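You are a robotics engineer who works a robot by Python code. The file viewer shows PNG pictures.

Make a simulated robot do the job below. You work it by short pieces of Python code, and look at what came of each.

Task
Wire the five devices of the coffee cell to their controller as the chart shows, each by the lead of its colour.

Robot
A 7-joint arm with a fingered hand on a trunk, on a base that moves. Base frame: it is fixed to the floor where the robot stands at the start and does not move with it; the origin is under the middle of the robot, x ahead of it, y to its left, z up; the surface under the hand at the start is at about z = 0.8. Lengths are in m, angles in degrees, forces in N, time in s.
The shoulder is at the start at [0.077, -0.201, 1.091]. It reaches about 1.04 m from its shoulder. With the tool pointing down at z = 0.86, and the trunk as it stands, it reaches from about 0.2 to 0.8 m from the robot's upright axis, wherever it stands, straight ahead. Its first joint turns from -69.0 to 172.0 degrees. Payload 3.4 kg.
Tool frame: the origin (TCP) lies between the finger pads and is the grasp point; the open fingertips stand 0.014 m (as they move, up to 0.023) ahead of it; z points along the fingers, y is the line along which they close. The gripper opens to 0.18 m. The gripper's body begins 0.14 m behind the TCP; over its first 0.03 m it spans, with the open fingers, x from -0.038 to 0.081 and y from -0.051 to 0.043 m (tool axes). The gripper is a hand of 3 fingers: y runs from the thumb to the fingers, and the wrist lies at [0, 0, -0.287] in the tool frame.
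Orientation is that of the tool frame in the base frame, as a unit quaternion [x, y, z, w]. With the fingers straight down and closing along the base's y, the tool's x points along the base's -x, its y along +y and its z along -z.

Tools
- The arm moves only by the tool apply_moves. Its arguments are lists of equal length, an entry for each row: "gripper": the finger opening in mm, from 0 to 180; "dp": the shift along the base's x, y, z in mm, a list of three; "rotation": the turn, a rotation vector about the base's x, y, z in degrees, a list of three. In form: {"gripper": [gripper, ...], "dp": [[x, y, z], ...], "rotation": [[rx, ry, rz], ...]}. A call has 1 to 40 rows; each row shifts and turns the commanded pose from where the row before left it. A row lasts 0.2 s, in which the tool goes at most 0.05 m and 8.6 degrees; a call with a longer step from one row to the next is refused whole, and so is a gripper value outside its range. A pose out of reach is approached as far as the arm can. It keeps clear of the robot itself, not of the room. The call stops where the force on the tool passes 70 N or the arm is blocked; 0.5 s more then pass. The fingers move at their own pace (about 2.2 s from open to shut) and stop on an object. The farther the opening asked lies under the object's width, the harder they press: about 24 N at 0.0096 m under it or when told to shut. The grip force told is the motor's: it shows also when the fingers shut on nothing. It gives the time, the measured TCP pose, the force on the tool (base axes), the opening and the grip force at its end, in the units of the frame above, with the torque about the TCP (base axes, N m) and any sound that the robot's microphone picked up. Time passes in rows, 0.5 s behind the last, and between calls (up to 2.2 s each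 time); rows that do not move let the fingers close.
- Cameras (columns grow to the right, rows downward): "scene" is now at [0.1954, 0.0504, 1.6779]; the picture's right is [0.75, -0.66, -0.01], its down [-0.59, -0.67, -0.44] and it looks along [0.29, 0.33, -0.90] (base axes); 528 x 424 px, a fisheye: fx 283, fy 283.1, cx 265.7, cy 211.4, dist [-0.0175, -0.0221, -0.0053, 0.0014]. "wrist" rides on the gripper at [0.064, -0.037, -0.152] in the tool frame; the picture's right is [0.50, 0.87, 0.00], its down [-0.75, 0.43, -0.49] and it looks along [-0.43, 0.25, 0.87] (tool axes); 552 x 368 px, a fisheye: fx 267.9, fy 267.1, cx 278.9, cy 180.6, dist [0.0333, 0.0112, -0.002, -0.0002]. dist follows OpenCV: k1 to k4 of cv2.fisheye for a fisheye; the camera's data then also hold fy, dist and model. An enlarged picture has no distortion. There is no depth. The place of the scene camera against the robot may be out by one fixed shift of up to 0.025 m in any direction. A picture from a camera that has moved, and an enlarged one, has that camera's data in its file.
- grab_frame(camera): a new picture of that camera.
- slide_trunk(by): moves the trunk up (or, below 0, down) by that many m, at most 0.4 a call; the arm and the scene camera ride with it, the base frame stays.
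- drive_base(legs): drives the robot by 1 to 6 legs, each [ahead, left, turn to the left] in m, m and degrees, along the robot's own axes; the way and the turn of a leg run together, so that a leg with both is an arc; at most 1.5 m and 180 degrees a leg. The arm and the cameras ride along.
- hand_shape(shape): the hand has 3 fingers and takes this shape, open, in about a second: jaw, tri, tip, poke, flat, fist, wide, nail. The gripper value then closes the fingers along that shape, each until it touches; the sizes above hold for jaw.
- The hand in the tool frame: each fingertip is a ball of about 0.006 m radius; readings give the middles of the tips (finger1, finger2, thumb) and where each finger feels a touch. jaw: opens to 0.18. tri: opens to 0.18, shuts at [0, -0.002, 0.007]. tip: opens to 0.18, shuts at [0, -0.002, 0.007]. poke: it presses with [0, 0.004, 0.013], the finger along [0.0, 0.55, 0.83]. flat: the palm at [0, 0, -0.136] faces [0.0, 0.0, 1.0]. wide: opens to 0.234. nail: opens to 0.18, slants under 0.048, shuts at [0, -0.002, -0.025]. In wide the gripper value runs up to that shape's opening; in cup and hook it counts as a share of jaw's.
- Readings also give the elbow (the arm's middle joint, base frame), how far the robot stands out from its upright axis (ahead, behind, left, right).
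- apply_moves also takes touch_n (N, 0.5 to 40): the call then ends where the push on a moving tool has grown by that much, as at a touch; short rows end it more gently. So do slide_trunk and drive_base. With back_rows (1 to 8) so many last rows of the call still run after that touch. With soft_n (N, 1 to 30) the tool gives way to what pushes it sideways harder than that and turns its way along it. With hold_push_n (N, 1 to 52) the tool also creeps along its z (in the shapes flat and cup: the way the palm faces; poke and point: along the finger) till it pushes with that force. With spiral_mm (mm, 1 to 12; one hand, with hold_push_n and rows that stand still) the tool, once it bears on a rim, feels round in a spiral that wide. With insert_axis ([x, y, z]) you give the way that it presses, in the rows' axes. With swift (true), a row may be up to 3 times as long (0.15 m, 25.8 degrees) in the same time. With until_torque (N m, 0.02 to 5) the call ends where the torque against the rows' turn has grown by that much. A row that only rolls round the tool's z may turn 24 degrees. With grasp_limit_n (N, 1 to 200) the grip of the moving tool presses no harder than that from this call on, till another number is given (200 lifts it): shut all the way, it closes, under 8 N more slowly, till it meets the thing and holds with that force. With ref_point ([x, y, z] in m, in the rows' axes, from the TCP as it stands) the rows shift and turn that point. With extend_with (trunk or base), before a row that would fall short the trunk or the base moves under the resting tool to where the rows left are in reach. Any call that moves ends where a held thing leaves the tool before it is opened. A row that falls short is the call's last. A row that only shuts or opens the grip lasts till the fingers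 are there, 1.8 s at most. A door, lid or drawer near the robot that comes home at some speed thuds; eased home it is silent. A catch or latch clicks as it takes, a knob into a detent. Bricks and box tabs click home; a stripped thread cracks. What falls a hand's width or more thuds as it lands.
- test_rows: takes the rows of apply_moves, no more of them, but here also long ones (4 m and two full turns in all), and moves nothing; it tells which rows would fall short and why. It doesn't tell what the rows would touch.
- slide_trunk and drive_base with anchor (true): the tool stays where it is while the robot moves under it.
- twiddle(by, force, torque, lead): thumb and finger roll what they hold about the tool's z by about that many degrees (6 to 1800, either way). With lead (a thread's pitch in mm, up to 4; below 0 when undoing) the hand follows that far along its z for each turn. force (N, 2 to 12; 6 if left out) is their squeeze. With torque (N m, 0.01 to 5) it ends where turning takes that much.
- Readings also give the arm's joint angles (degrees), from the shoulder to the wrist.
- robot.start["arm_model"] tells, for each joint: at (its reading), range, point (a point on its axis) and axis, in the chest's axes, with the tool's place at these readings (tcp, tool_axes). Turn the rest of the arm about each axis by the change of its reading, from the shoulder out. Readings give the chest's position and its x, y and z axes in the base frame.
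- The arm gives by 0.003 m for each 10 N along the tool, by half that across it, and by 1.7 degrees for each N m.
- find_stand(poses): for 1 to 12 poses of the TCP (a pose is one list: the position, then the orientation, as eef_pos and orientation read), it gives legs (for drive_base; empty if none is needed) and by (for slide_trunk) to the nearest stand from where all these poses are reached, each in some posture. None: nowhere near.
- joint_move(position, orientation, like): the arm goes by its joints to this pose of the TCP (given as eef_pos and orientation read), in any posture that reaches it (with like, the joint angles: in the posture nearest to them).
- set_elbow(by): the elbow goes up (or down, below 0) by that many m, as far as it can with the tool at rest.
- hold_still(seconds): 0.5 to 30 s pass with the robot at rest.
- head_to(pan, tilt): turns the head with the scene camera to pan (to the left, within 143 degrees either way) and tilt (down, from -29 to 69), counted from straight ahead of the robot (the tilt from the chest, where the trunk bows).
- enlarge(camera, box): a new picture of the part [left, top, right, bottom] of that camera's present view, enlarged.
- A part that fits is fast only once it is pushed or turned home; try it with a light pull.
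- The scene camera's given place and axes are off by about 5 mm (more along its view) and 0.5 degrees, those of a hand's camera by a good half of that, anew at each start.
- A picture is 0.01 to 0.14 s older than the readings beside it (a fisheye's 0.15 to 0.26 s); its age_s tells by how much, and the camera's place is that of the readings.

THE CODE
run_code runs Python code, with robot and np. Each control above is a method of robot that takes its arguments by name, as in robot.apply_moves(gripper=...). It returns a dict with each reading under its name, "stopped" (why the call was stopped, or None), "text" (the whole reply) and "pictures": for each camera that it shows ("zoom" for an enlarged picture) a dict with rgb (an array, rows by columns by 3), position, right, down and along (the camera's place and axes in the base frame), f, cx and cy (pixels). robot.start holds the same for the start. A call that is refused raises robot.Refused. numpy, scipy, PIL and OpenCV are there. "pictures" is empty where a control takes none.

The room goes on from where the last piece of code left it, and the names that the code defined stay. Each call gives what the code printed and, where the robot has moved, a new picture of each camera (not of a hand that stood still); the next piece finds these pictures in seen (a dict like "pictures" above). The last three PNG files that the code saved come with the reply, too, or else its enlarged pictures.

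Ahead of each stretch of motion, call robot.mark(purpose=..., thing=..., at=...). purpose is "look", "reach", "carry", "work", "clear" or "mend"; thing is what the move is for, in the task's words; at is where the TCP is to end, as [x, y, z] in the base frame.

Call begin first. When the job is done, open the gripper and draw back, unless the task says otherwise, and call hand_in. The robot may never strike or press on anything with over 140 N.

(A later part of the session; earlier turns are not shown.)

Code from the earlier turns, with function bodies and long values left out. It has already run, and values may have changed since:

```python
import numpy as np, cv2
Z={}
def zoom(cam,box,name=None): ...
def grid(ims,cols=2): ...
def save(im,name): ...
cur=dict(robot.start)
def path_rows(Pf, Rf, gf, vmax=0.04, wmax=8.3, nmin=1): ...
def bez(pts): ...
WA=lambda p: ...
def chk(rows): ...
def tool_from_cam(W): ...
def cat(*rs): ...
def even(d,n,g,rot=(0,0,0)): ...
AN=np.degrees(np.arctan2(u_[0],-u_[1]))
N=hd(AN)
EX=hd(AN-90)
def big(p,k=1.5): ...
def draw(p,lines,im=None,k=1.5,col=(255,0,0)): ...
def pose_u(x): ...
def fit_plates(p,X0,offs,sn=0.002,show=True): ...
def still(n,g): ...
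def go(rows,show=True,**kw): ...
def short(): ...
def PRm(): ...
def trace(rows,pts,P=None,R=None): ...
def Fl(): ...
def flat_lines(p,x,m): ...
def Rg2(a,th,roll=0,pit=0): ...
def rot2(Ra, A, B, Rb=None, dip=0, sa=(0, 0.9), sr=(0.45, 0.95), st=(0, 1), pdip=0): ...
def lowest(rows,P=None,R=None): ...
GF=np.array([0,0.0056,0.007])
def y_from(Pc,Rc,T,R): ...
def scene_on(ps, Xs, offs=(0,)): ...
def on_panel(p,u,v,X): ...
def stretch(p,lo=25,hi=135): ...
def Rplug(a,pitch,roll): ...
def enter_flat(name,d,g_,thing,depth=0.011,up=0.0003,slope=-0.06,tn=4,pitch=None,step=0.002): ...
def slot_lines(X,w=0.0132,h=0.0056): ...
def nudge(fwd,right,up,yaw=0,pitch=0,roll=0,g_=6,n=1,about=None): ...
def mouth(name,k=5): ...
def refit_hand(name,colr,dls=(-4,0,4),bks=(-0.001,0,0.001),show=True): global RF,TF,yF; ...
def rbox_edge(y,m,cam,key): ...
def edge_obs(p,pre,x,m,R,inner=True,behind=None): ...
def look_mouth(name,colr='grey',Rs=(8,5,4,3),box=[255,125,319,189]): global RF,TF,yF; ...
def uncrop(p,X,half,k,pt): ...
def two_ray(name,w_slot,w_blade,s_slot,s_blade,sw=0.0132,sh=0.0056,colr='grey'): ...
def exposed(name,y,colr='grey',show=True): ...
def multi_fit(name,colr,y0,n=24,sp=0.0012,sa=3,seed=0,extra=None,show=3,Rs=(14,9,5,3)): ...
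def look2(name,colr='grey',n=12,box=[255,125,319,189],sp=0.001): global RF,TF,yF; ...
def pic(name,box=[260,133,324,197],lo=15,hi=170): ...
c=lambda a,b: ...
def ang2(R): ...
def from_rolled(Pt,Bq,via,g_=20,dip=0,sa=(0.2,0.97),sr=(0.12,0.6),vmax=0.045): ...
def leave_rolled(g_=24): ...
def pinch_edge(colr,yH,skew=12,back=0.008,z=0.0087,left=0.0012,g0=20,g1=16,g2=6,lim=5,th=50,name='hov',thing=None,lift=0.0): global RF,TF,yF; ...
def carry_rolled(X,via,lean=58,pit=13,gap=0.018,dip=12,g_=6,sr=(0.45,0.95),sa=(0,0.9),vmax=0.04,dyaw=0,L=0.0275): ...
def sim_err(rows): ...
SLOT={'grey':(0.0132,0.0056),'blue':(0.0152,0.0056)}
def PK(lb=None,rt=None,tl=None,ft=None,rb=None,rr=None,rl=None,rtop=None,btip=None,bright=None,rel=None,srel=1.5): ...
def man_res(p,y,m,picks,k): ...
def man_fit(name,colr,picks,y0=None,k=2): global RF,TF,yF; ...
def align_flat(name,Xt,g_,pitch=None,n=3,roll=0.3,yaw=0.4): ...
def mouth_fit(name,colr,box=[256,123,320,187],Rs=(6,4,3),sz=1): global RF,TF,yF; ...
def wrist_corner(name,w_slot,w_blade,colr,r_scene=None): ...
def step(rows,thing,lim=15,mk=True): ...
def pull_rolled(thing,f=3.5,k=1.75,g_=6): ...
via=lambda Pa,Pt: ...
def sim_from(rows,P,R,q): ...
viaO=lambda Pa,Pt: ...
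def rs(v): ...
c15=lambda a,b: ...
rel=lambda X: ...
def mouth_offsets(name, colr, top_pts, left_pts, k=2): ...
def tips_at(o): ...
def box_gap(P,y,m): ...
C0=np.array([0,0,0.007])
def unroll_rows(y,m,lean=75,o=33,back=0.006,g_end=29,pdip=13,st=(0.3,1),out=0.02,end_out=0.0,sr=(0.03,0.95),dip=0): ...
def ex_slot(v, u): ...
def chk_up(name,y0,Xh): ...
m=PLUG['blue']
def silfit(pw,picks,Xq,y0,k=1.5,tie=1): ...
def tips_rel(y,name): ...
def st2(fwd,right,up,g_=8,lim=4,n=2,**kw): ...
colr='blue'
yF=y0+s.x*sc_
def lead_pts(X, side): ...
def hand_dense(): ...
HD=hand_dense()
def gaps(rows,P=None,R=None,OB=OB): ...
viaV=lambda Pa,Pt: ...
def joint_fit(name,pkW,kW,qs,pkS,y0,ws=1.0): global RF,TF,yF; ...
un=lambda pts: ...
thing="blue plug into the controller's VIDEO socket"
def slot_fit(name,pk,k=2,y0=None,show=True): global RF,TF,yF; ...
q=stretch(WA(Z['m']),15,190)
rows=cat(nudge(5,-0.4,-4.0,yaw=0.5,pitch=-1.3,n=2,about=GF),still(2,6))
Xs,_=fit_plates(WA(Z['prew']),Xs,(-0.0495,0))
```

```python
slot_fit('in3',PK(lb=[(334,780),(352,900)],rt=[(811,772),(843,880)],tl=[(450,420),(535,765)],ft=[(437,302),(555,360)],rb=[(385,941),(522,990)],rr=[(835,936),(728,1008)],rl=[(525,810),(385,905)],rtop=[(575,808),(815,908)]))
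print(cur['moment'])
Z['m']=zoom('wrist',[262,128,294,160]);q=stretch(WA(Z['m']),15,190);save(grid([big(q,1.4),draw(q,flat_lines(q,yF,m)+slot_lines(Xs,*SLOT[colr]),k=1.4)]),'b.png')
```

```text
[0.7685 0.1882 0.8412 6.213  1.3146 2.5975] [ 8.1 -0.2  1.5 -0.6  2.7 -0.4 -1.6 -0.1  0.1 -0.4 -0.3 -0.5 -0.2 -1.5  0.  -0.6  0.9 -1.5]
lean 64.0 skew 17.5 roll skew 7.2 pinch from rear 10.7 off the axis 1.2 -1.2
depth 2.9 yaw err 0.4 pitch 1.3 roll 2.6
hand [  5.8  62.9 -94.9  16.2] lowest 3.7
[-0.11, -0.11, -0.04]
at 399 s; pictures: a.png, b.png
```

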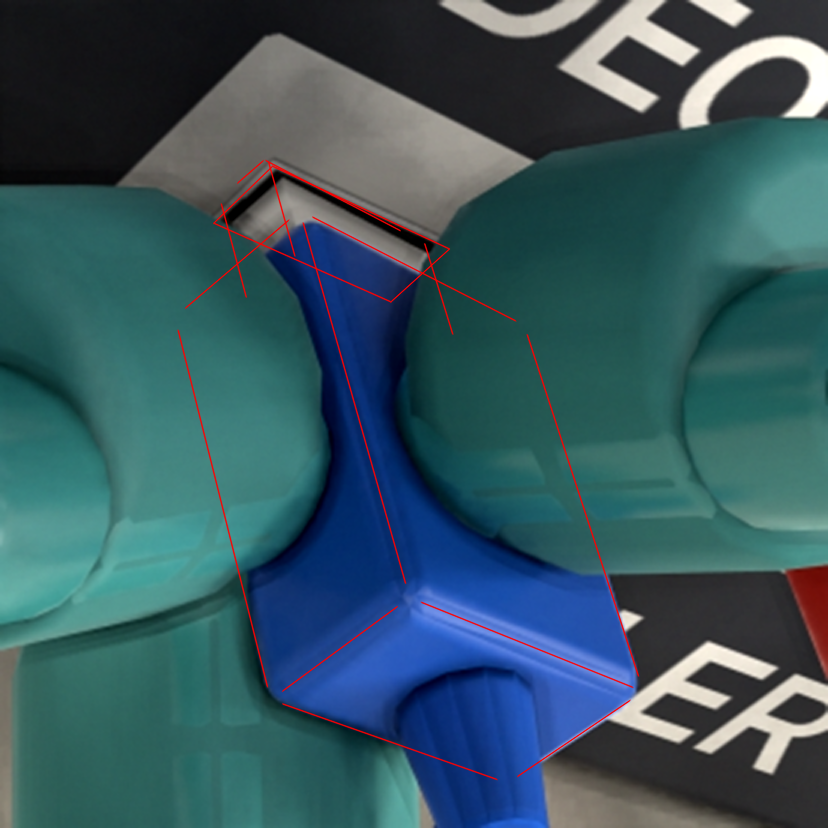

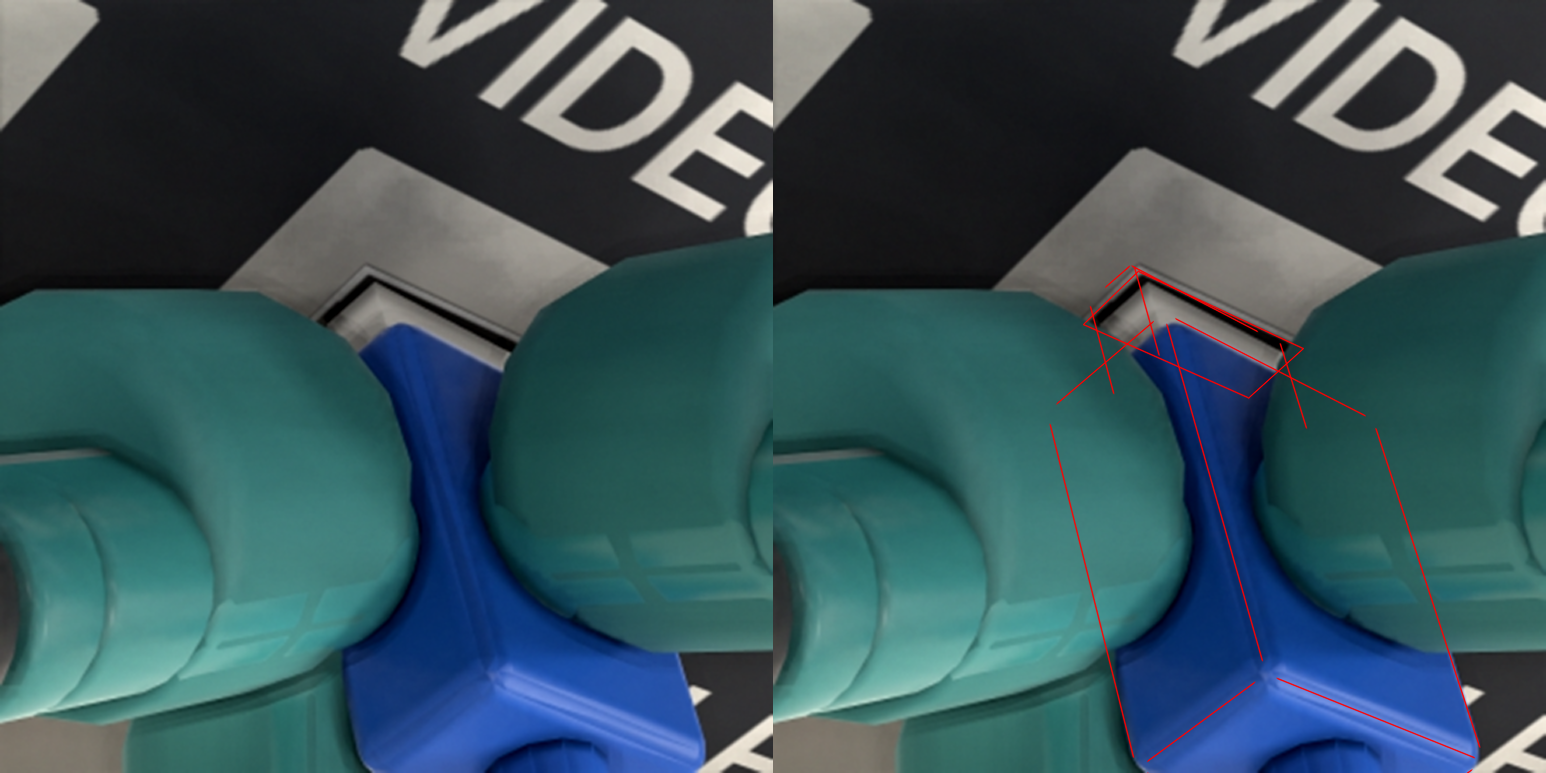

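```python
rows=cat(nudge(4,-0.6,0.5,roll=-3,n=2,about=GF),still(2,6));print(np.round(lowest(rows)[-1].min()*1000,1),gaps(rows))
step(rows,thing,lim=14,mk=False);print(cur['moment'])
Z['prew']=zoom('wrist',[175,55,375,255]);Xs,_=fit_plates(WA(Z['prew']),Xs,(-0.0495,0))
pic('in4',[256,127,320,191])
```

```text
3.4 {'grey': (np.float64(0.4), 1, np.float64(0.4)), 'red': (np.float64(35.0), 1, np.float64(35.0))}
 t 399.9 P [0.7427, 0.1965, 0.8384] F [-15.0, 3.7, 3.6] open 0.0131 grip 13.6 tips [[8.3, 7.4, 6.6], [-8.4, -2.4, 6.1], [-0.1, -5.3, 3.5]] ['mean force: [-14.21, 3.95, 3.13]', 'touch: [[0.0056, 0.0075, 0.0072], [-0.0052, -0.0008, 0.005], [-0.0015, -0.0009, 0.0035]]'] 
moved [ 3.3 -1.5 -1.3] F fwd,right,up [-13.7  -5.4   3.1] []
[-0.09, -0.09, -0.05]
socket [0.7659 0.1882 0.841 ] n 0.7809 spacing 0.9974 rot [-0.03  0.18 -0.37] pts [[15, 15, 15, 15], [0, 3, 9, 0]] med mm 0.01
at 400 s; pictures: scene, wrist, a.png, c.png
```

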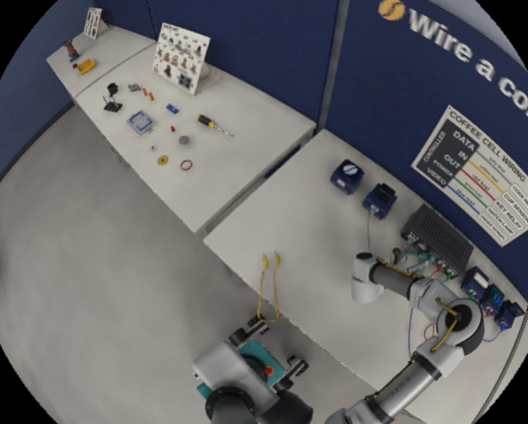

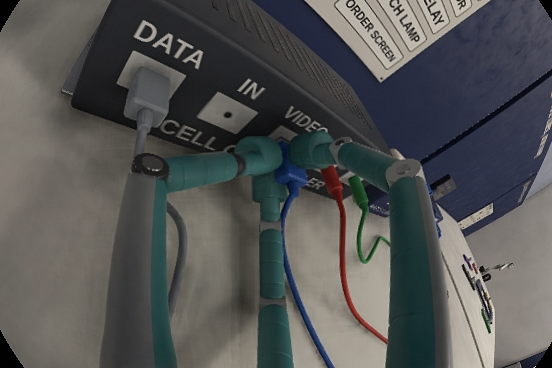

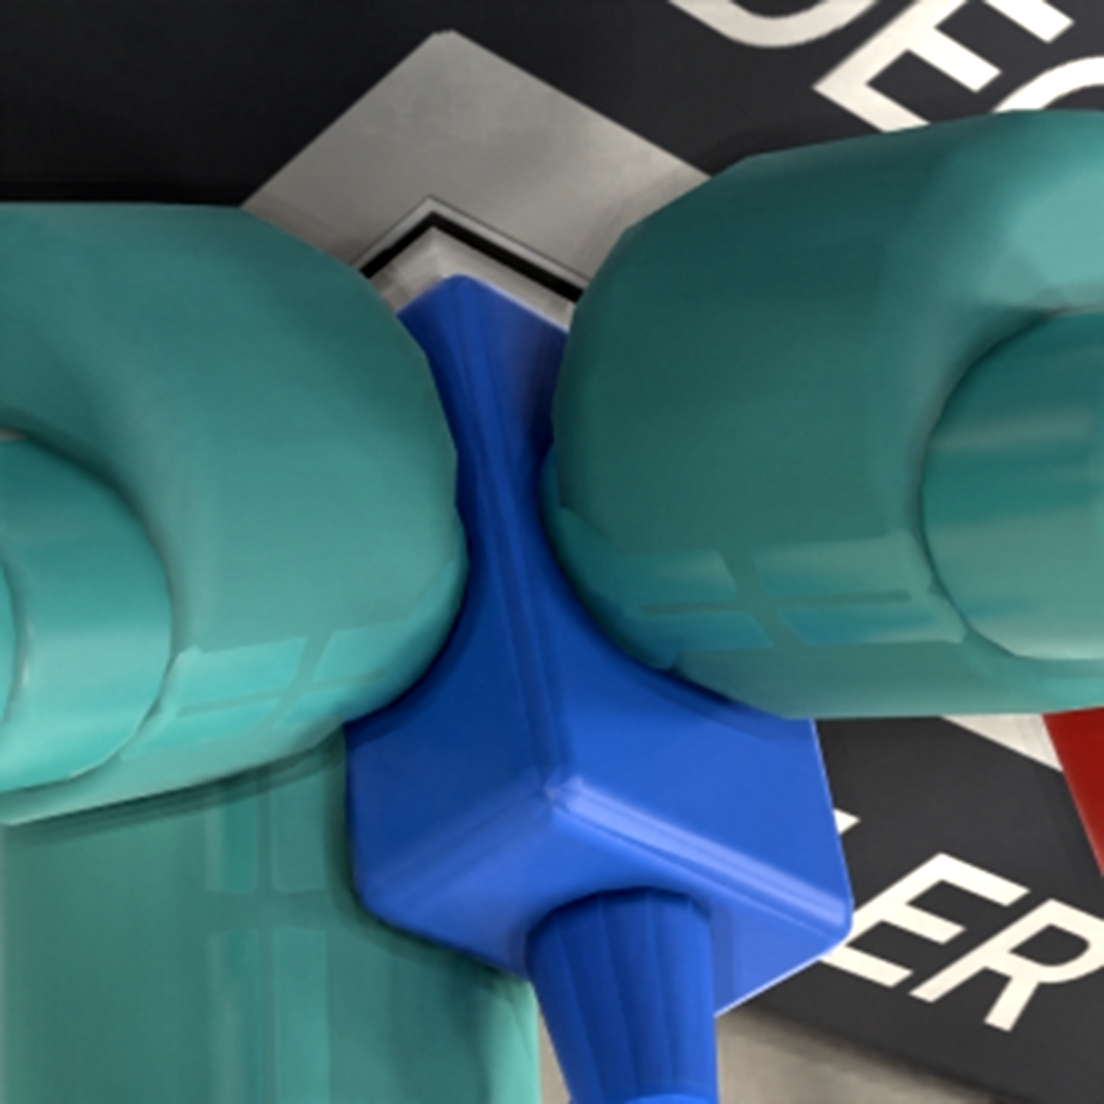

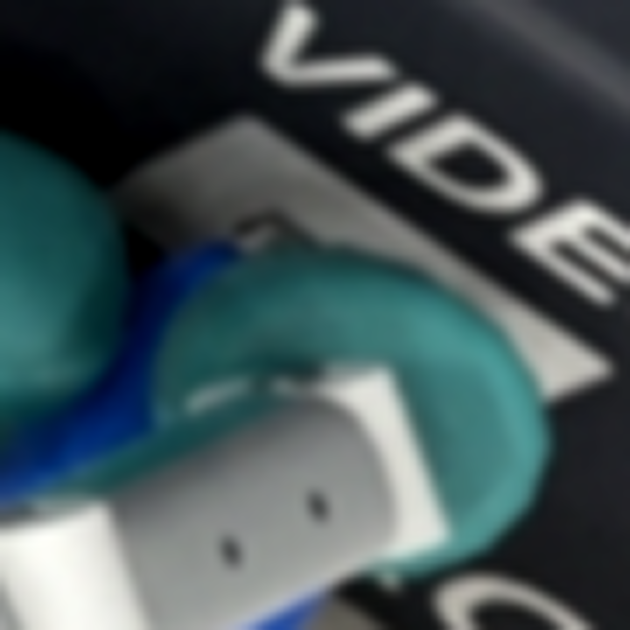

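```python
slot_fit('in4',PK(lb=[(347,735),(356,875)],rt=[(815,728),(848,890)],tl=[(485,420),(545,760)],ft=[(482,283),(563,328)],rb=[(385,922),(520,974)],rr=[(838,948),(722,1012)],rl=[(535,805),(390,890)],rtop=[(585,805),(820,912)]))
yV=np.r_[Xs+N*0.0028,AN,0.5,0];rear=yV[:3]-N*(m['pin']+m['L'])
def shoulder_pose(rear,back=0.0105,dz=-0.0005,lean=68):
    Rt=Rg2(AN,lean);return rear-N*back+np.array([0,0,dz])-Rt.apply(tips_at(8)[:2].mean(0)),Rt
def unroll2(Pa,Ra,rear,pdip=3,out=0.022,sr=(0.1,0.9),st=(0,0.6),o=31,g_end=18,dip=0):
    Pt,Rt=shoulder_pose(rear);A0=ang2(Ra);Rf=rot2(Ra,A0,(AN,68,0,0),sr=sr,st=st,pdip=pdip,dip=dip)
    ca=Pa+Ra.apply(C0);ce=Pt+Rt.apply(C0);cm=rear-N*out
    cf=bez([ca,cm+(ca-rear-N*((ca-rear)@N))*0.7+[0,0,0.003],cm+[0,0,0.005],ce-N*0.004,ce])
    return path_rows(lambda s:cf(s)-Rf(s).apply(C0),Rf,lambda s:o if s<0.88 else g_end,0.02),Pt
Pa,Ra=PRm();F=Fl();print(F)
Pfree=Pa-N*0.001+EX*0.001
for pdip in (0,3,6):
    rows,Pt=unroll2(Pfree,Ra,rear,pdip=pdip)
    T=[trace(rows,tips_at(o_),Pfree,Ra)[i] for i,o_ in enumerate(rows['gripper'])]
    print(pdip,len(T),'low',np.round(lowest(rows,Pfree,Ra).min(1)*1000),'tipgap',np.round([(box_gap(t,yV,m).min()-0.006)*1000 for t in T]),gaps(rows,Pfree,Ra))
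chk(rows);print(sim_err(rows))
```

```text
[0.77   0.1874 0.8403 3.6917 4.4902 0.9192] [ 9.3 -0.4  1.  -2.5  0.9 -0.5 -1.3 -0.6 -0.2  1.8  0.7 -0.7  0.1 -0.9  0.4  0.4  3.4 -2.6]
lean 67.0 skew 20.4 roll skew 9.0 pinch from rear 12.4 off the axis 2.7 -0.6
depth 4.0 yaw err -2.1 pitch 4.5 roll 0.9
hand [  5.8  61.9 -97.5  16.4] lowest 1.9
[-13.74    -5.3608   3.13  ]
0 16 low [ 3.  4.  4.  5.  5.  7.  8. 11. 14. 16. 19. 22. 26. 29. 30. 30.] tipgap [ 6.  7.  8.  7.  7.  6.  6.  7.  8. 10. 11. 12. 13. 12.  8.  6.] {'grey': (np.float64(3.3), 0, np.float64(38.6)), 'red': (np.float64(17.8), 15, np.float64(17.8))}
3 16 low [ 3.  4.  5.  7.  9. 11. 13. 14. 16. 18. 20. 23. 27. 29. 30. 30.] tipgap [ 6.  7.  8.  7.  7.  6.  6.  6.  8.  9. 11. 12. 13. 12.  8.  6.] {'grey': (np.float64(3.3), 0, np.float64(38.6)), 'red': (np.float64(17.8), 15, np.float64(17.8))}
6 16 low [ 3.  4.  6.  9. 12. 13. 15. 16. 18. 20. 22. 25. 27. 29. 30. 30.] tipgap [ 6.  7.  8.  7.  7.  6.  5.  6.  7.  8. 10. 12. 13. 12.  8.  6.] {'grey': (np.float64(3.4), 0, np.float64(38.6)), 'red': (np.float64(17.8), 15, np.float64(17.8))}
16 rows: every row is in reach
[[   0  120    6 -138  104 -148   92   36]
 [   0  120    8 -137  107 -149   94   36]
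 [   0  120   11 -135  109 -148   92   38]
 [   0  121   15 -131  111 -147   90   41]
 [   0  121   19 -128  112 -147   88   45]
 [   0  121   23 -125  113 -146   86   48]
 [   0  120   27 -123  114 -146   83   52]
 [   0  119   31 -120  116 -147   81   56]
 [   0  117   34 -118  117 -149   79   61]
 [   0  116   38 -115  118 -151   77   66]
 [   0  114   41 -113  119 -153   74   72]
 [   0  111   44 -111  121 -157   72   77]
 [   0  108   48 -108  122 -161   68   83]
 [   1  105   50 -106  123 -164   66   88]
 [  18  102   52 -103  123 -164   64   90]
 [  23  100   53 -101  123 -164   63   90]]
at 400 s; pictures: scene, wrist, a.png
```

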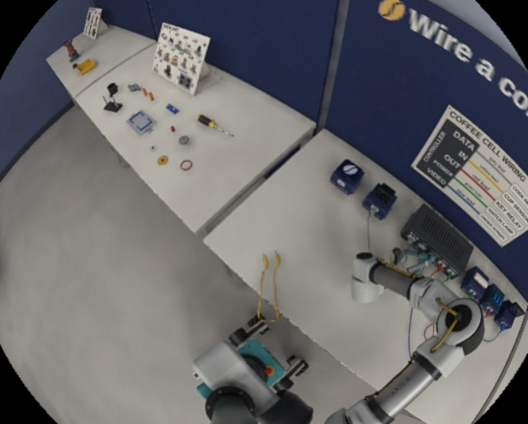

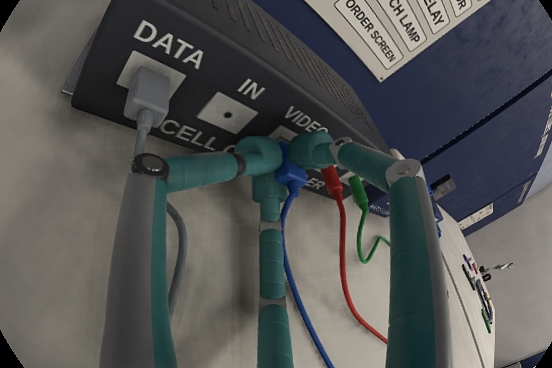

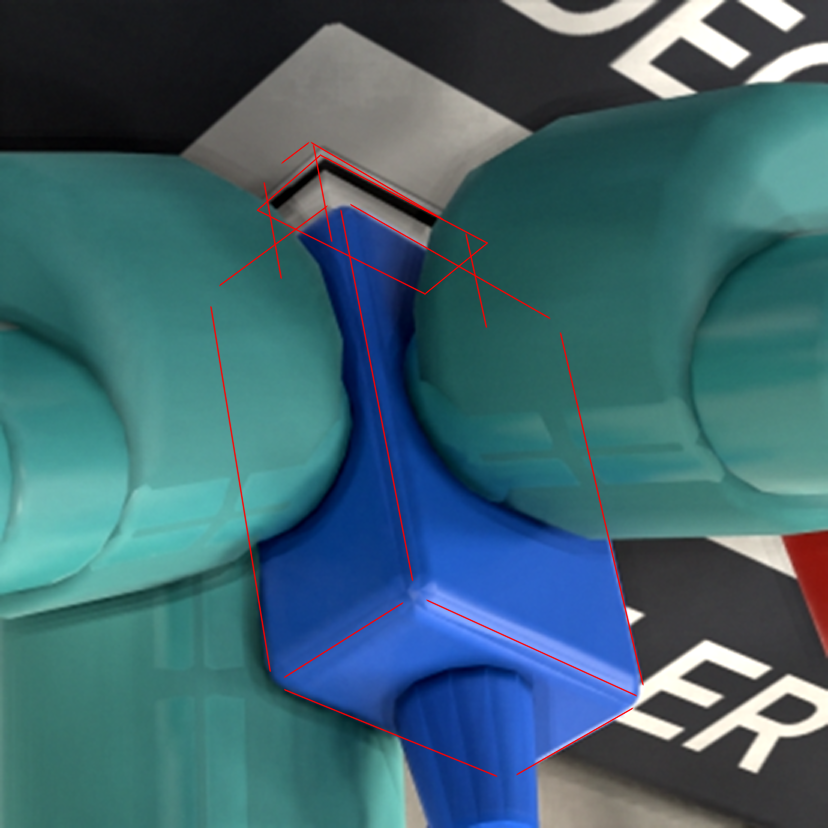

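```python
rows=cat(nudge(1.8,1.3,1.9,n=2,about=GF),still(2,6))
step(rows,thing,lim=15,mk=False);print(cur['moment'])
Z['prew']=zoom('wrist',[175,55,375,255]);Xs,_=fit_plates(WA(Z['prew']),Xs,(-0.0495,0))
pic('in5',[256,127,320,191])
```

```text
t 400.8 P [0.742, 0.1963, 0.8407] F [-15.3, 6.7, 1.7] open 0.0131 grip 15.0 tips [[8.3, 7.4, 6.6], [-8.9, -2.9, 5.6], [-0.1, -4.0, 3.2]] ['mean force: [-15.51, 5.81, 1.94]', 'touch: [[0.0054, 0.0072, 0.0072], [-0.0048, -0.0021, 0.0042], [-0.0015, -0.0013, 0.0044]]'] 
moved [-0.4  0.3  2. ] F fwd,right,up [-14.8  -7.3   1.9] []
[-0.06, -0.03, -0.08]
socket [0.7652 0.1879 0.8417] n 0.7802 spacing 0.9983 rot [-0.06  0.13 -0.48] pts [[15, 15, 15, 15], [0, 1, 8, 0]] med mm 0.009
at 401 s; pictures: scene, wrist, a.png, c.png
```

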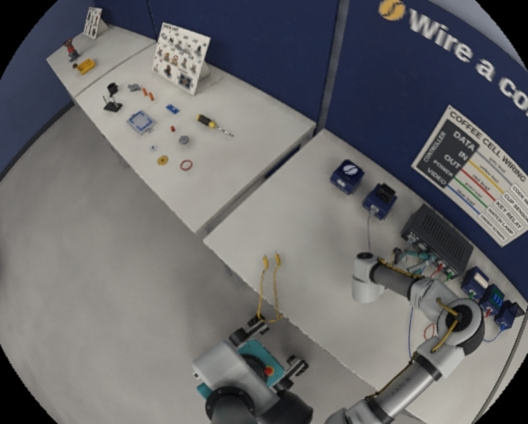

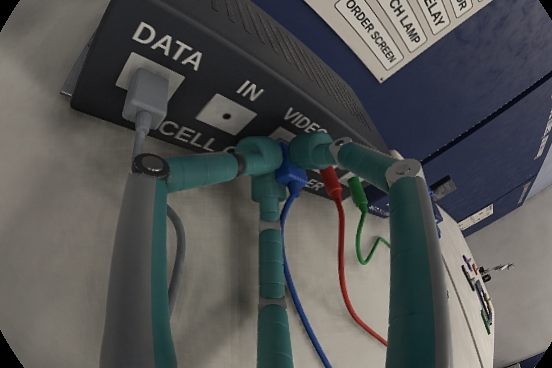

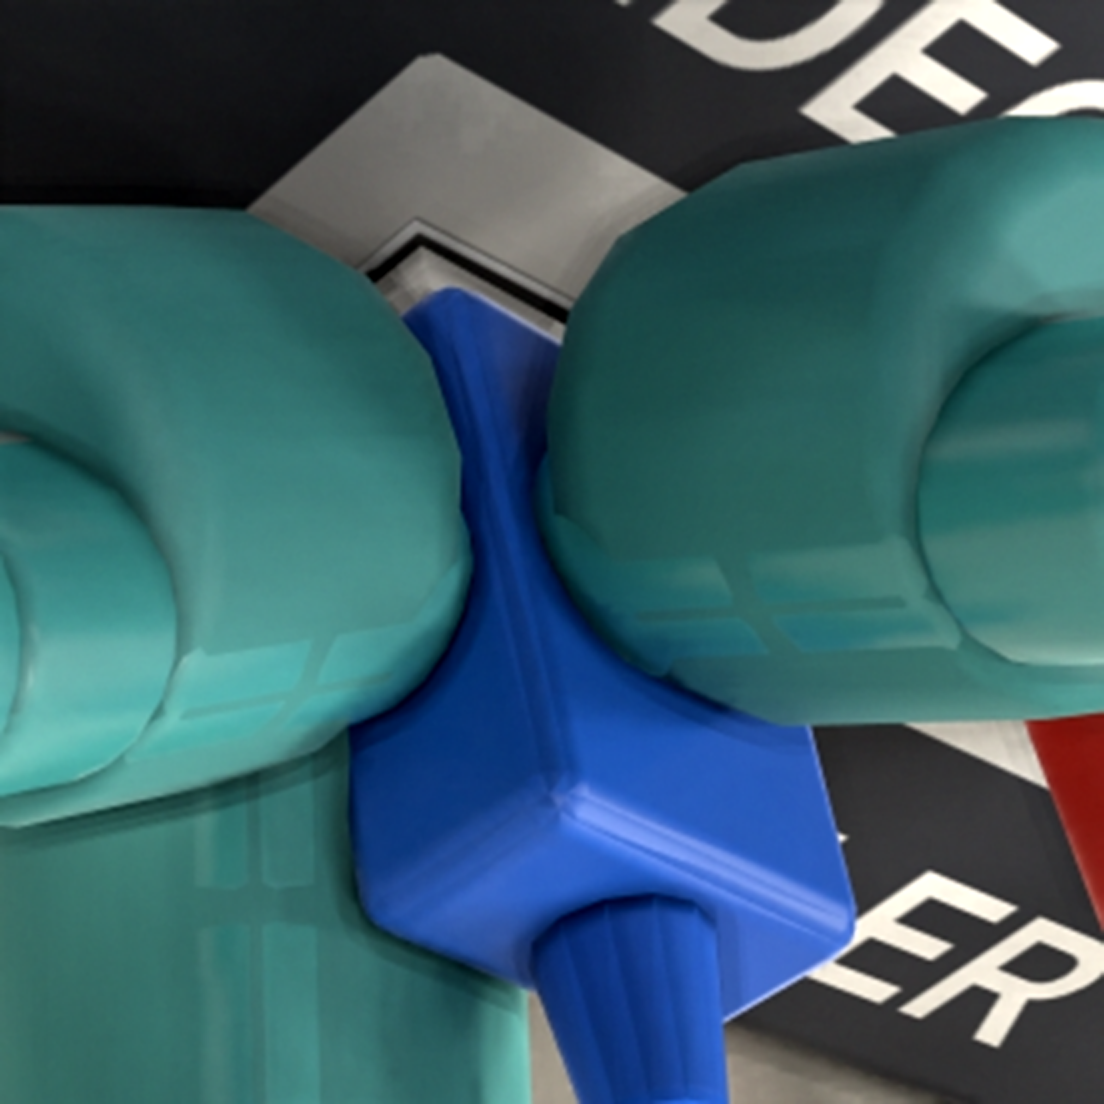

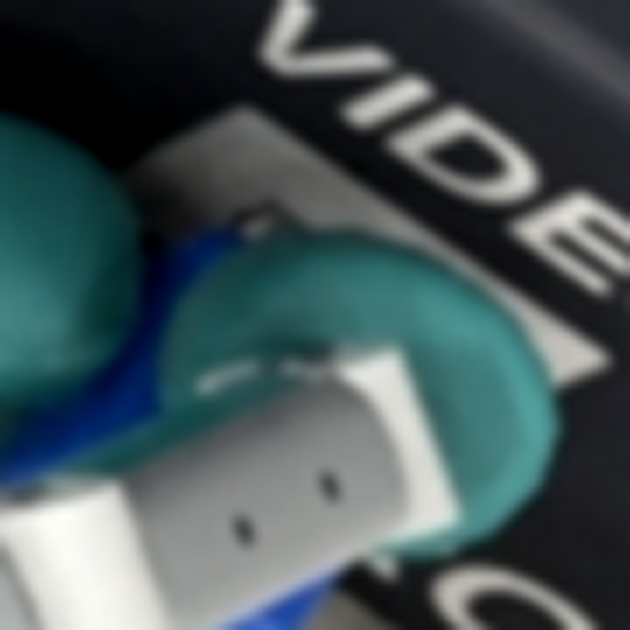

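```python
robot.mark(purpose="mend",thing="blue plug in the VIDEO socket: let the slot hold it and move the fingers behind it",at=list(shoulder_pose(rear)[0]))
step(cat(nudge(-7.5,-1.6,0.6,n=2,about=GF),still(2,6)),thing,lim=7,mk=False);print(cur['moment'])
pic('in6',[256,127,320,191])
```

```text
t 402.2 P [0.7401, 0.1949, 0.8393] F [-5.3, 2.7, 0.7] open 0.0118 grip 7.1 tips [[8.9, 6.4, 6.0], [-8.9, -2.9, 5.6], [-0.5, -6.4, 4.4]] ['mean force: [-4.86, 3.06, -0.2]', 'touch: [[0.0051, 0.0068, 0.0071], [-0.0057, -0.0019, 0.0049], [-0.001, -0.0025, 0.0057]]'] 
moved [-1.3  1.7 -1.2] F fwd,right,up [-4.5 -3.5 -0.2] []
[-0.01, -0.03, 0.0]
at 402 s; pictures: scene, wrist, a.png, c.png
```

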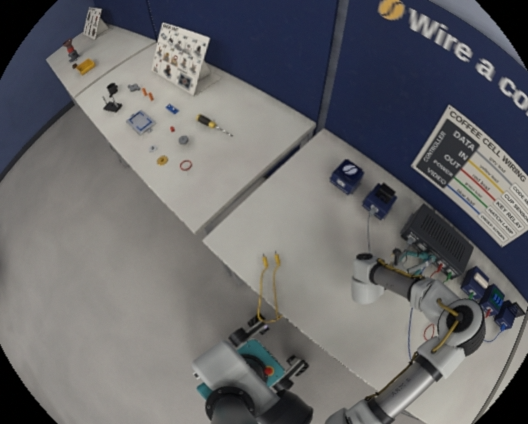

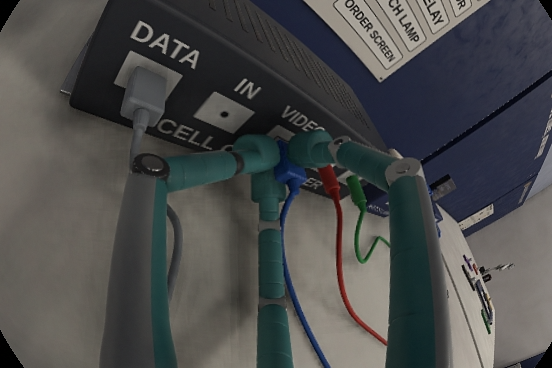

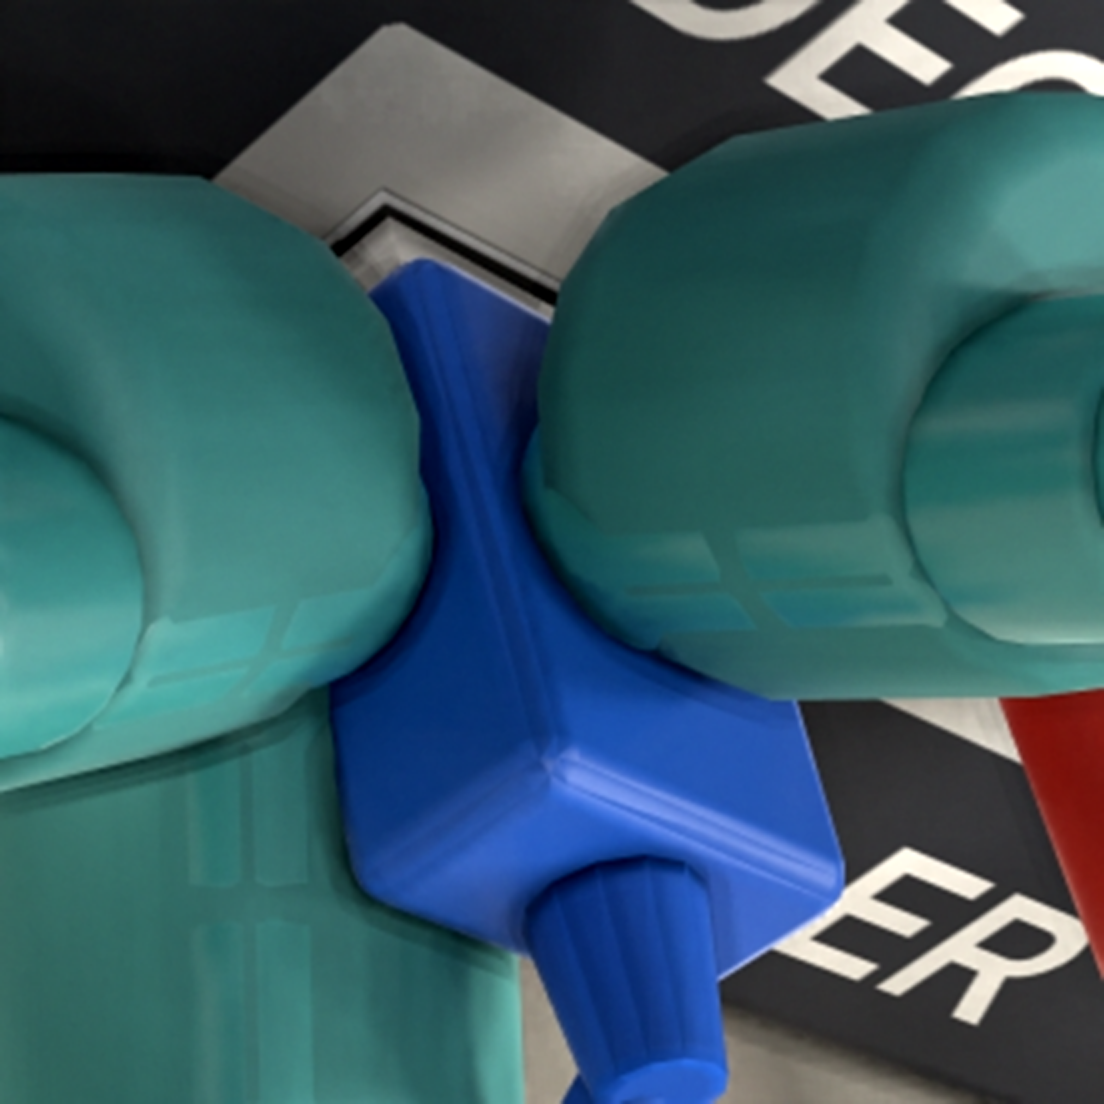

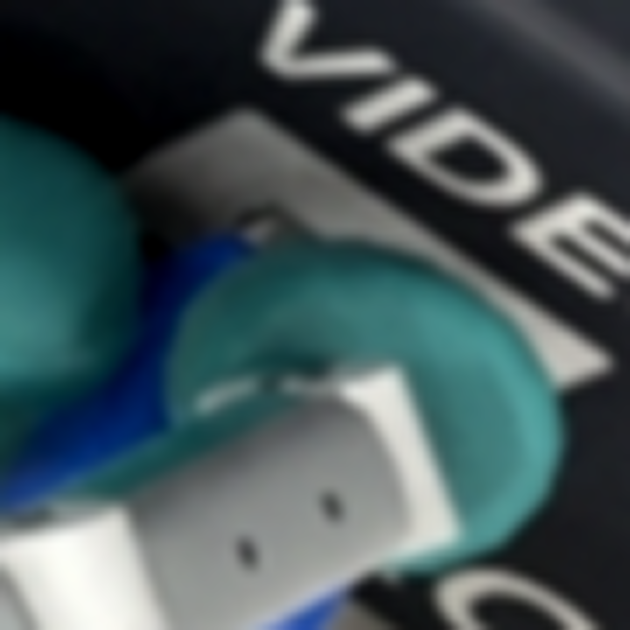

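```python
Z['prew']=zoom('wrist',[175,55,375,255]);Xs,_=fit_plates(WA(Z['prew']),Xs,(-0.0495,0))
slot_fit('in6',PK(lb=[(334,715),(353,860)],rt=[(800,708),(839,850)],tl=[(455,400),(540,730)],ft=[(442,266),(545,318)],rb=[(380,902),(520,953)],rr=[(830,908),(725,974)],rl=[(530,775),(385,868)],rtop=[(580,773),(815,880)],rel=[(668,1088)]))
print(exposed('in6',yF,colr))
Z['m']=zoom('wrist',[262,128,294,160]);q=stretch(WA(Z['m']),15,190);save(grid([big(q,1.4),draw(q,flat_lines(q,yF,m)+slot_lines(Xs,*SLOT[colr]),k=1.4)]),'b.png')
```

```text
socket [0.7664 0.1869 0.8401] n 0.7813 spacing 0.9981 rot [-0.07  0.09 -0.4 ] pts [[15, 15, 15, 15], [0, 1, 9, 0]] med mm 0.008
[0.7705 0.1868 0.8395 6.0365 1.3075 1.0815] [10.7 -0.2  2.  -1.7  0.8 -0.4 -2.5 -0.3 -0.2  0.7  0.2 -0.8 -0.4 -1.8  0.4 -0.9 -0.2 -0.4  1.7 -1.7]
lean 64.3 skew 17.8 roll skew 8.4 pinch from rear 11.5 off the axis 1.9 -0.4
depth 4.1 yaw err 0.3 pitch 1.3 roll 1.1
hand [  5.8  62.1 -97.5  16.6] lowest 3.0
in6 blade top seen up to [5.65 5.65 5.65 5.65] pitch 1.3
[np.float64(5.65), np.float64(5.65), np.float64(5.65), np.float64(5.65)]
at 402 s; pictures: a.png, b.png
```

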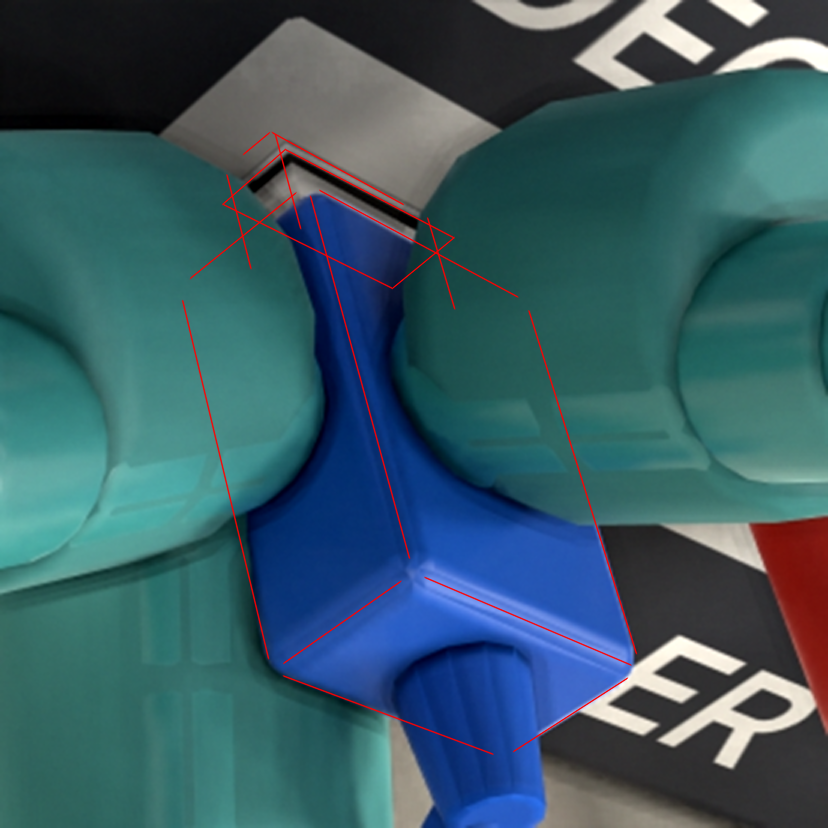

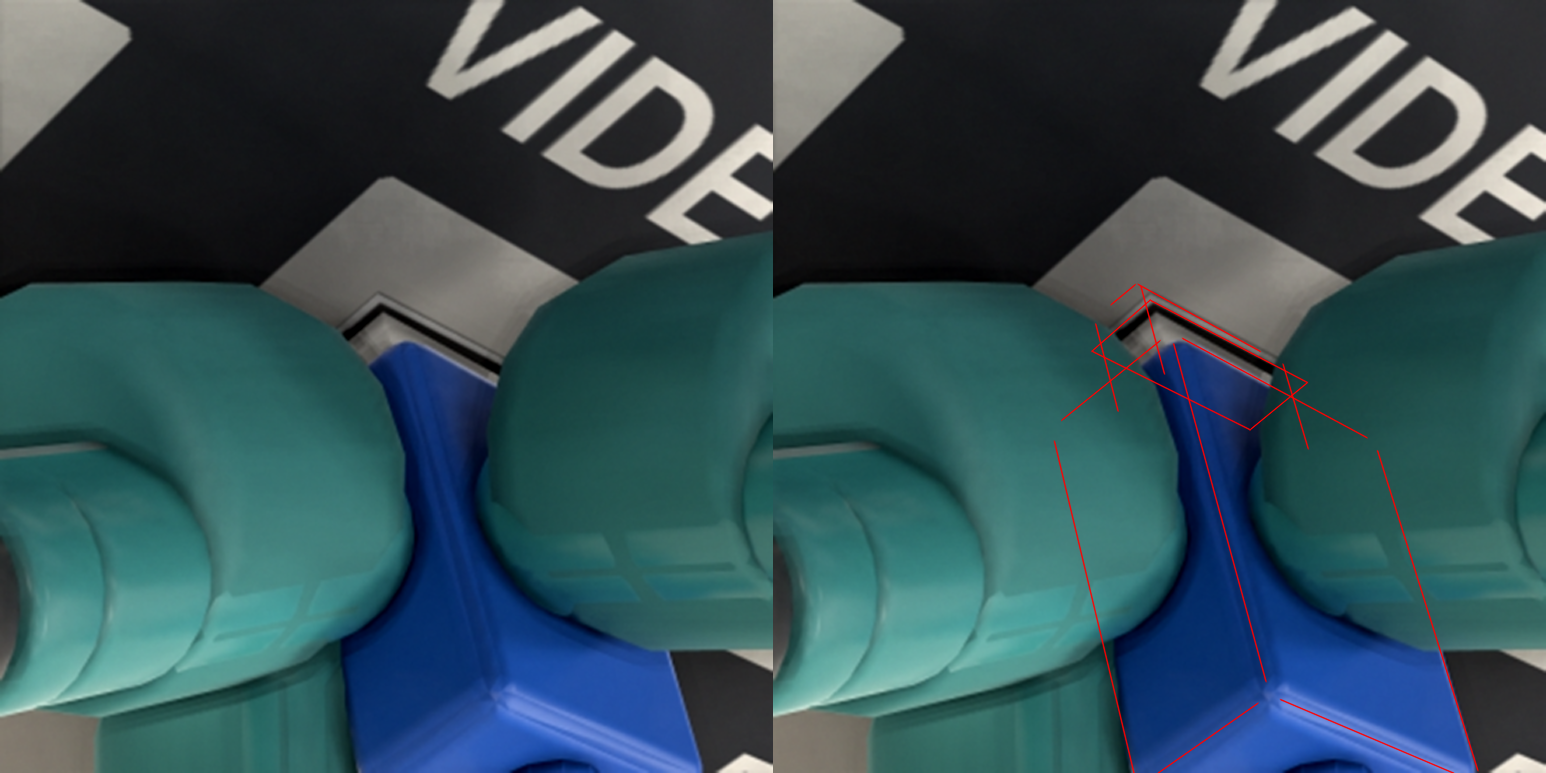

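```python
rows=cat(nudge(-1,-0.8,0.3,g_=17,about=GF),nudge(-2,-0.5,0.7,pitch=-2.0,g_=26,about=GF),still(1,26))
go(rows,False);short()
pic('free',[246,117,330,201])
Z['prew']=zoom('wrist',[175,55,375,255]);Xs,_=fit_plates(WA(Z['prew']),Xs,(-0.0495,0))
```

```text
t 403.3 P [0.7388, 0.195, 0.8409] F [0.5, 0.6, 0.4] open 0.0285 grip 0.0 tips [[17.5, 9.0, 7.0], [-18.9, 13.1, 7.2], [0.4, -20.2, 7.5]] [] 
socket [0.7637 0.1881 0.8419] n 0.7788 spacing 0.9983 rot [-0.07  0.14 -0.63] pts [[6, 15, 15, 8], [1, 10, 12, 0]] med mm 0.009
at 403 s; pictures: scene, wrist, a.png, c.png
```

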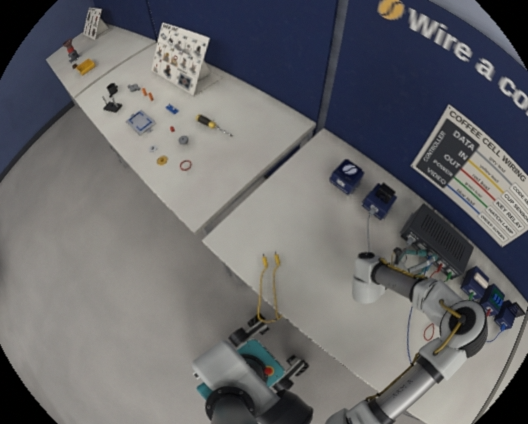

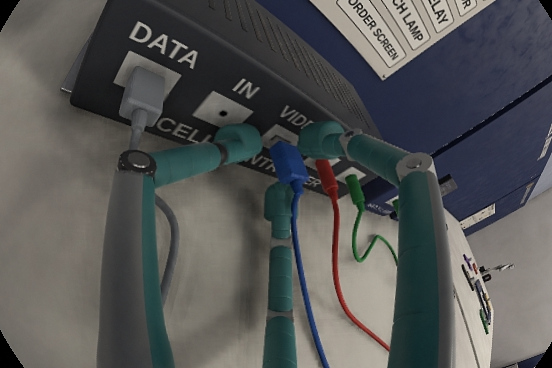

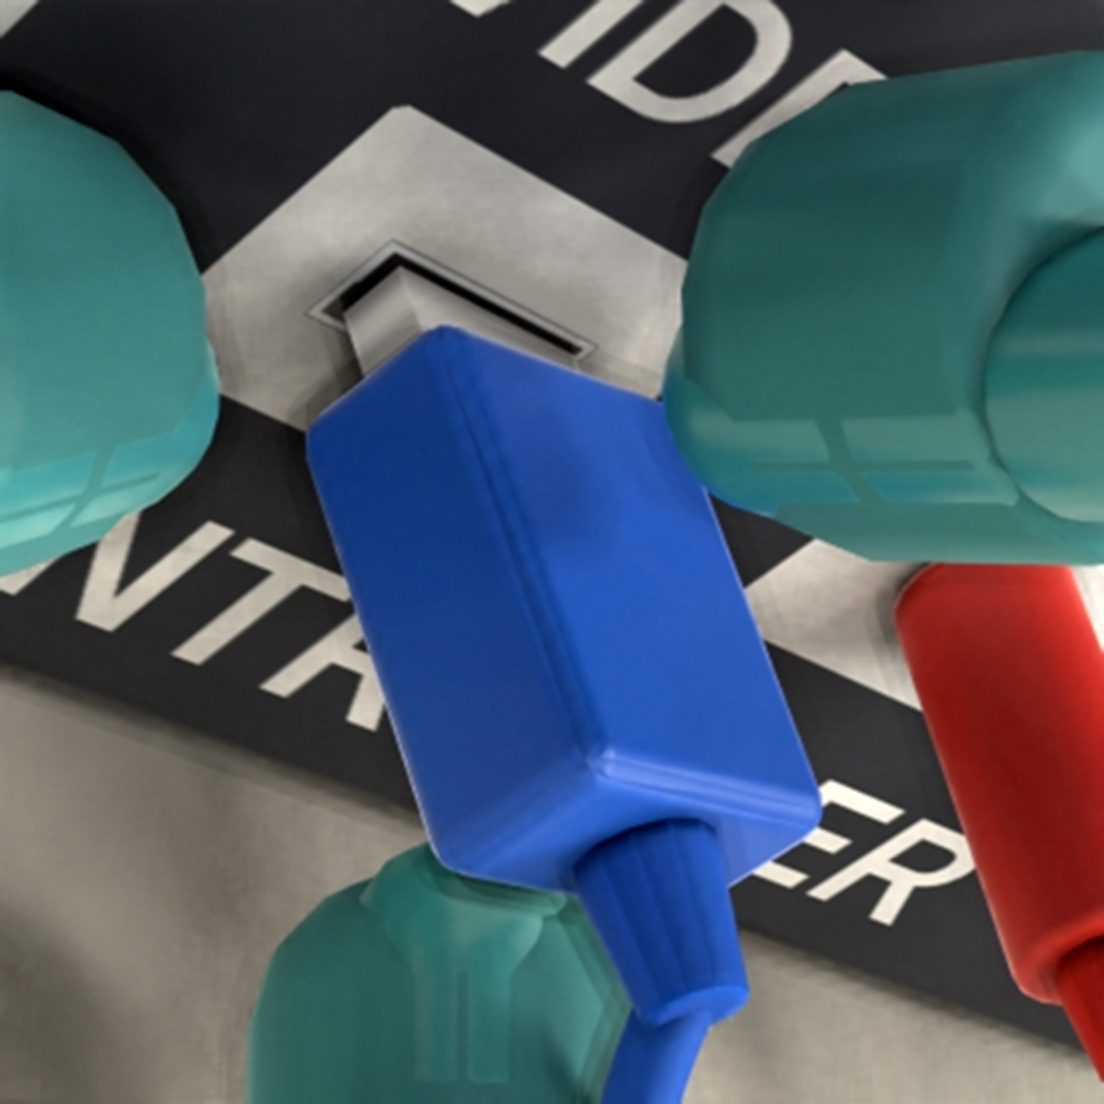

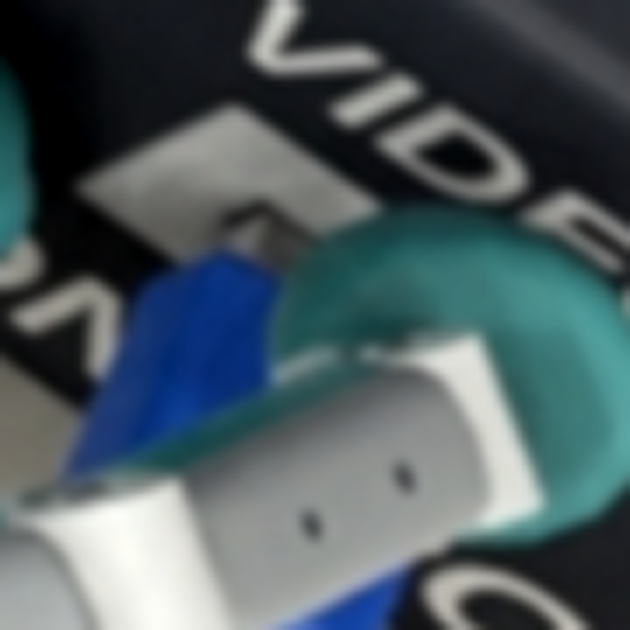

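```python
pk=PK(lb=[(315,480),(425,830)],rt=[(715,510),(812,772)],tl=[(465,370),(590,730)],ft=[(470,334),(650,396)],rb=[(470,874),(565,890)],rr=[(805,838),(738,882)],rl=[(575,772),(465,845)],rtop=[(630,765),(790,805)],rel=[(693,1005)])+[((2,1,1),[(425,335),(320,417)],0.7)]
slot_fit('free',pk)
print(exposed('free',yF,colr))
Pc,Rc=tool_from_cam(Z['free']);T=Pc+Rc.apply(np.array(cur['fingertips']));print('tip gaps',np.round((box_gap(T,yF,m)-0.006)*1000,1),cur.get('touch'))
pads=Pc+Rc.apply(np.array(cur['fingertips'])*[1.12,1.12,0]);print('pad gaps',np.round((box_gap(pads,yF,m)-0.008)*1000,1))
```

```text
[ 0.7685  0.1865  0.8409 12.4896  0.4815 -1.6655] [-0.7 -0.8  0.2 -0.4  3.1  3.6 -1.5  0.4  0.2  1.8 -0.1 -0.2  0.2 -0.7  1.6  1.2  0.4 -0.1  4.4  0.8  8.6 -2.7]
lean 57.7 skew 19.4 roll skew 3.7 pinch from rear 10.1 off the axis 5.9 1.0
depth 4.6 yaw err 6.7 pitch 0.5 roll -1.7
hand [  5.8  62.2 -97.5  18.3] lowest 8.5
free blade top seen up to [5.9  5.55 5.35 4.95] pitch 0.5
[np.float64(5.8999999999999995), np.float64(5.55), np.float64(5.3500000000000005), np.float64(4.95)]
tip gaps [ 6.7  3.5 11. ] None
pad gaps [ 8.7  3.8 15.1]
at 403 s; pictures: a.png
```

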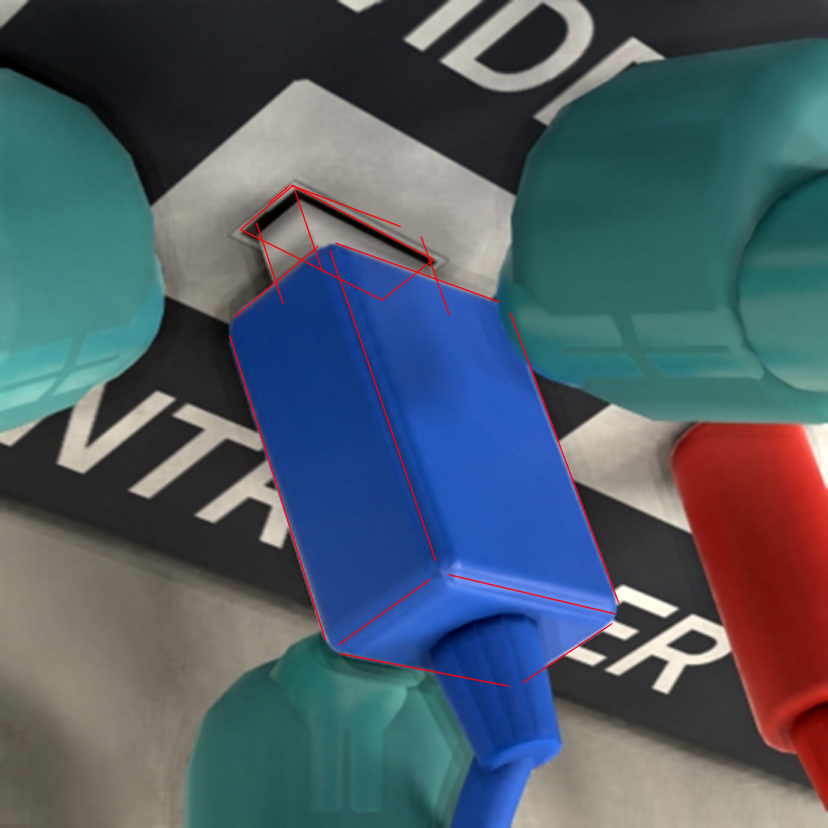

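```python
yV=yF.copy();yV[:3]-=pose_u(yV)[0]*0.0008;rear=yV[:3]-pose_u(yV)[0]*(m['pin']+m['L'])
Pa,Ra=PRm()
rows,Pt=unroll2(Pa,Ra,rear-EX*0.0008,pdip=1,o=30,g_end=20)
T=[trace(rows,tips_at(o_),Pa,Ra)[i] for i,o_ in enumerate(rows['gripper'])]
print(len(T),'low',np.round(lowest(rows,Pa,Ra).min(1)*1000),'tipgap',np.round([(box_gap(t,yV,m).min()-0.006)*1000 for t in T]),gaps(rows,Pa,Ra))
TD=trace(rows,HD[:,:3],Pa,Ra);print('hand gap',np.round([((box_gap(t,yV,m)-HD[:,3]).min())*1000 for t in TD]))
ok=chk(rows);print(sim_err(rows)[-4:])
t=robot.test_rows(**cat(rows,even(N*0.02,2,8)));print(t['text'])
```

```text
16 low [ 9. 10.  9.  9. 10. 11. 12. 14. 15. 17. 20. 23. 26. 28. 29. 30.] tipgap [ 4.  8. 10. 11.  9.  8.  8.  8.  8.  9. 11. 12. 12. 11.  8.  6.] {'grey': (np.float64(8.8), 0, np.float64(40.8)), 'red': (np.float64(14.2), 15, np.float64(14.2))}
hand gap [-2.  5.  8.  9.  8.  8.  9.  9.  9. 10. 11. 11. 12. 12. 11.  9.]
16 rows: every row is in reach
[[   0  109   48 -111  124 -163   69   86]
 [  11  106   51 -108  124 -164   66   89]
 [  21  103   53 -105  124 -164   64   91]
 [  24  101   54 -102  124 -164   63   90]]
every row is in reach
fingertips at the last pose, as now bent (base frame): [[0.742, 0.163, 0.836], [0.738, 0.198, 0.833], [0.752, 0.181, 0.864]]
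at 403 s; pictures: scene, wrist
```

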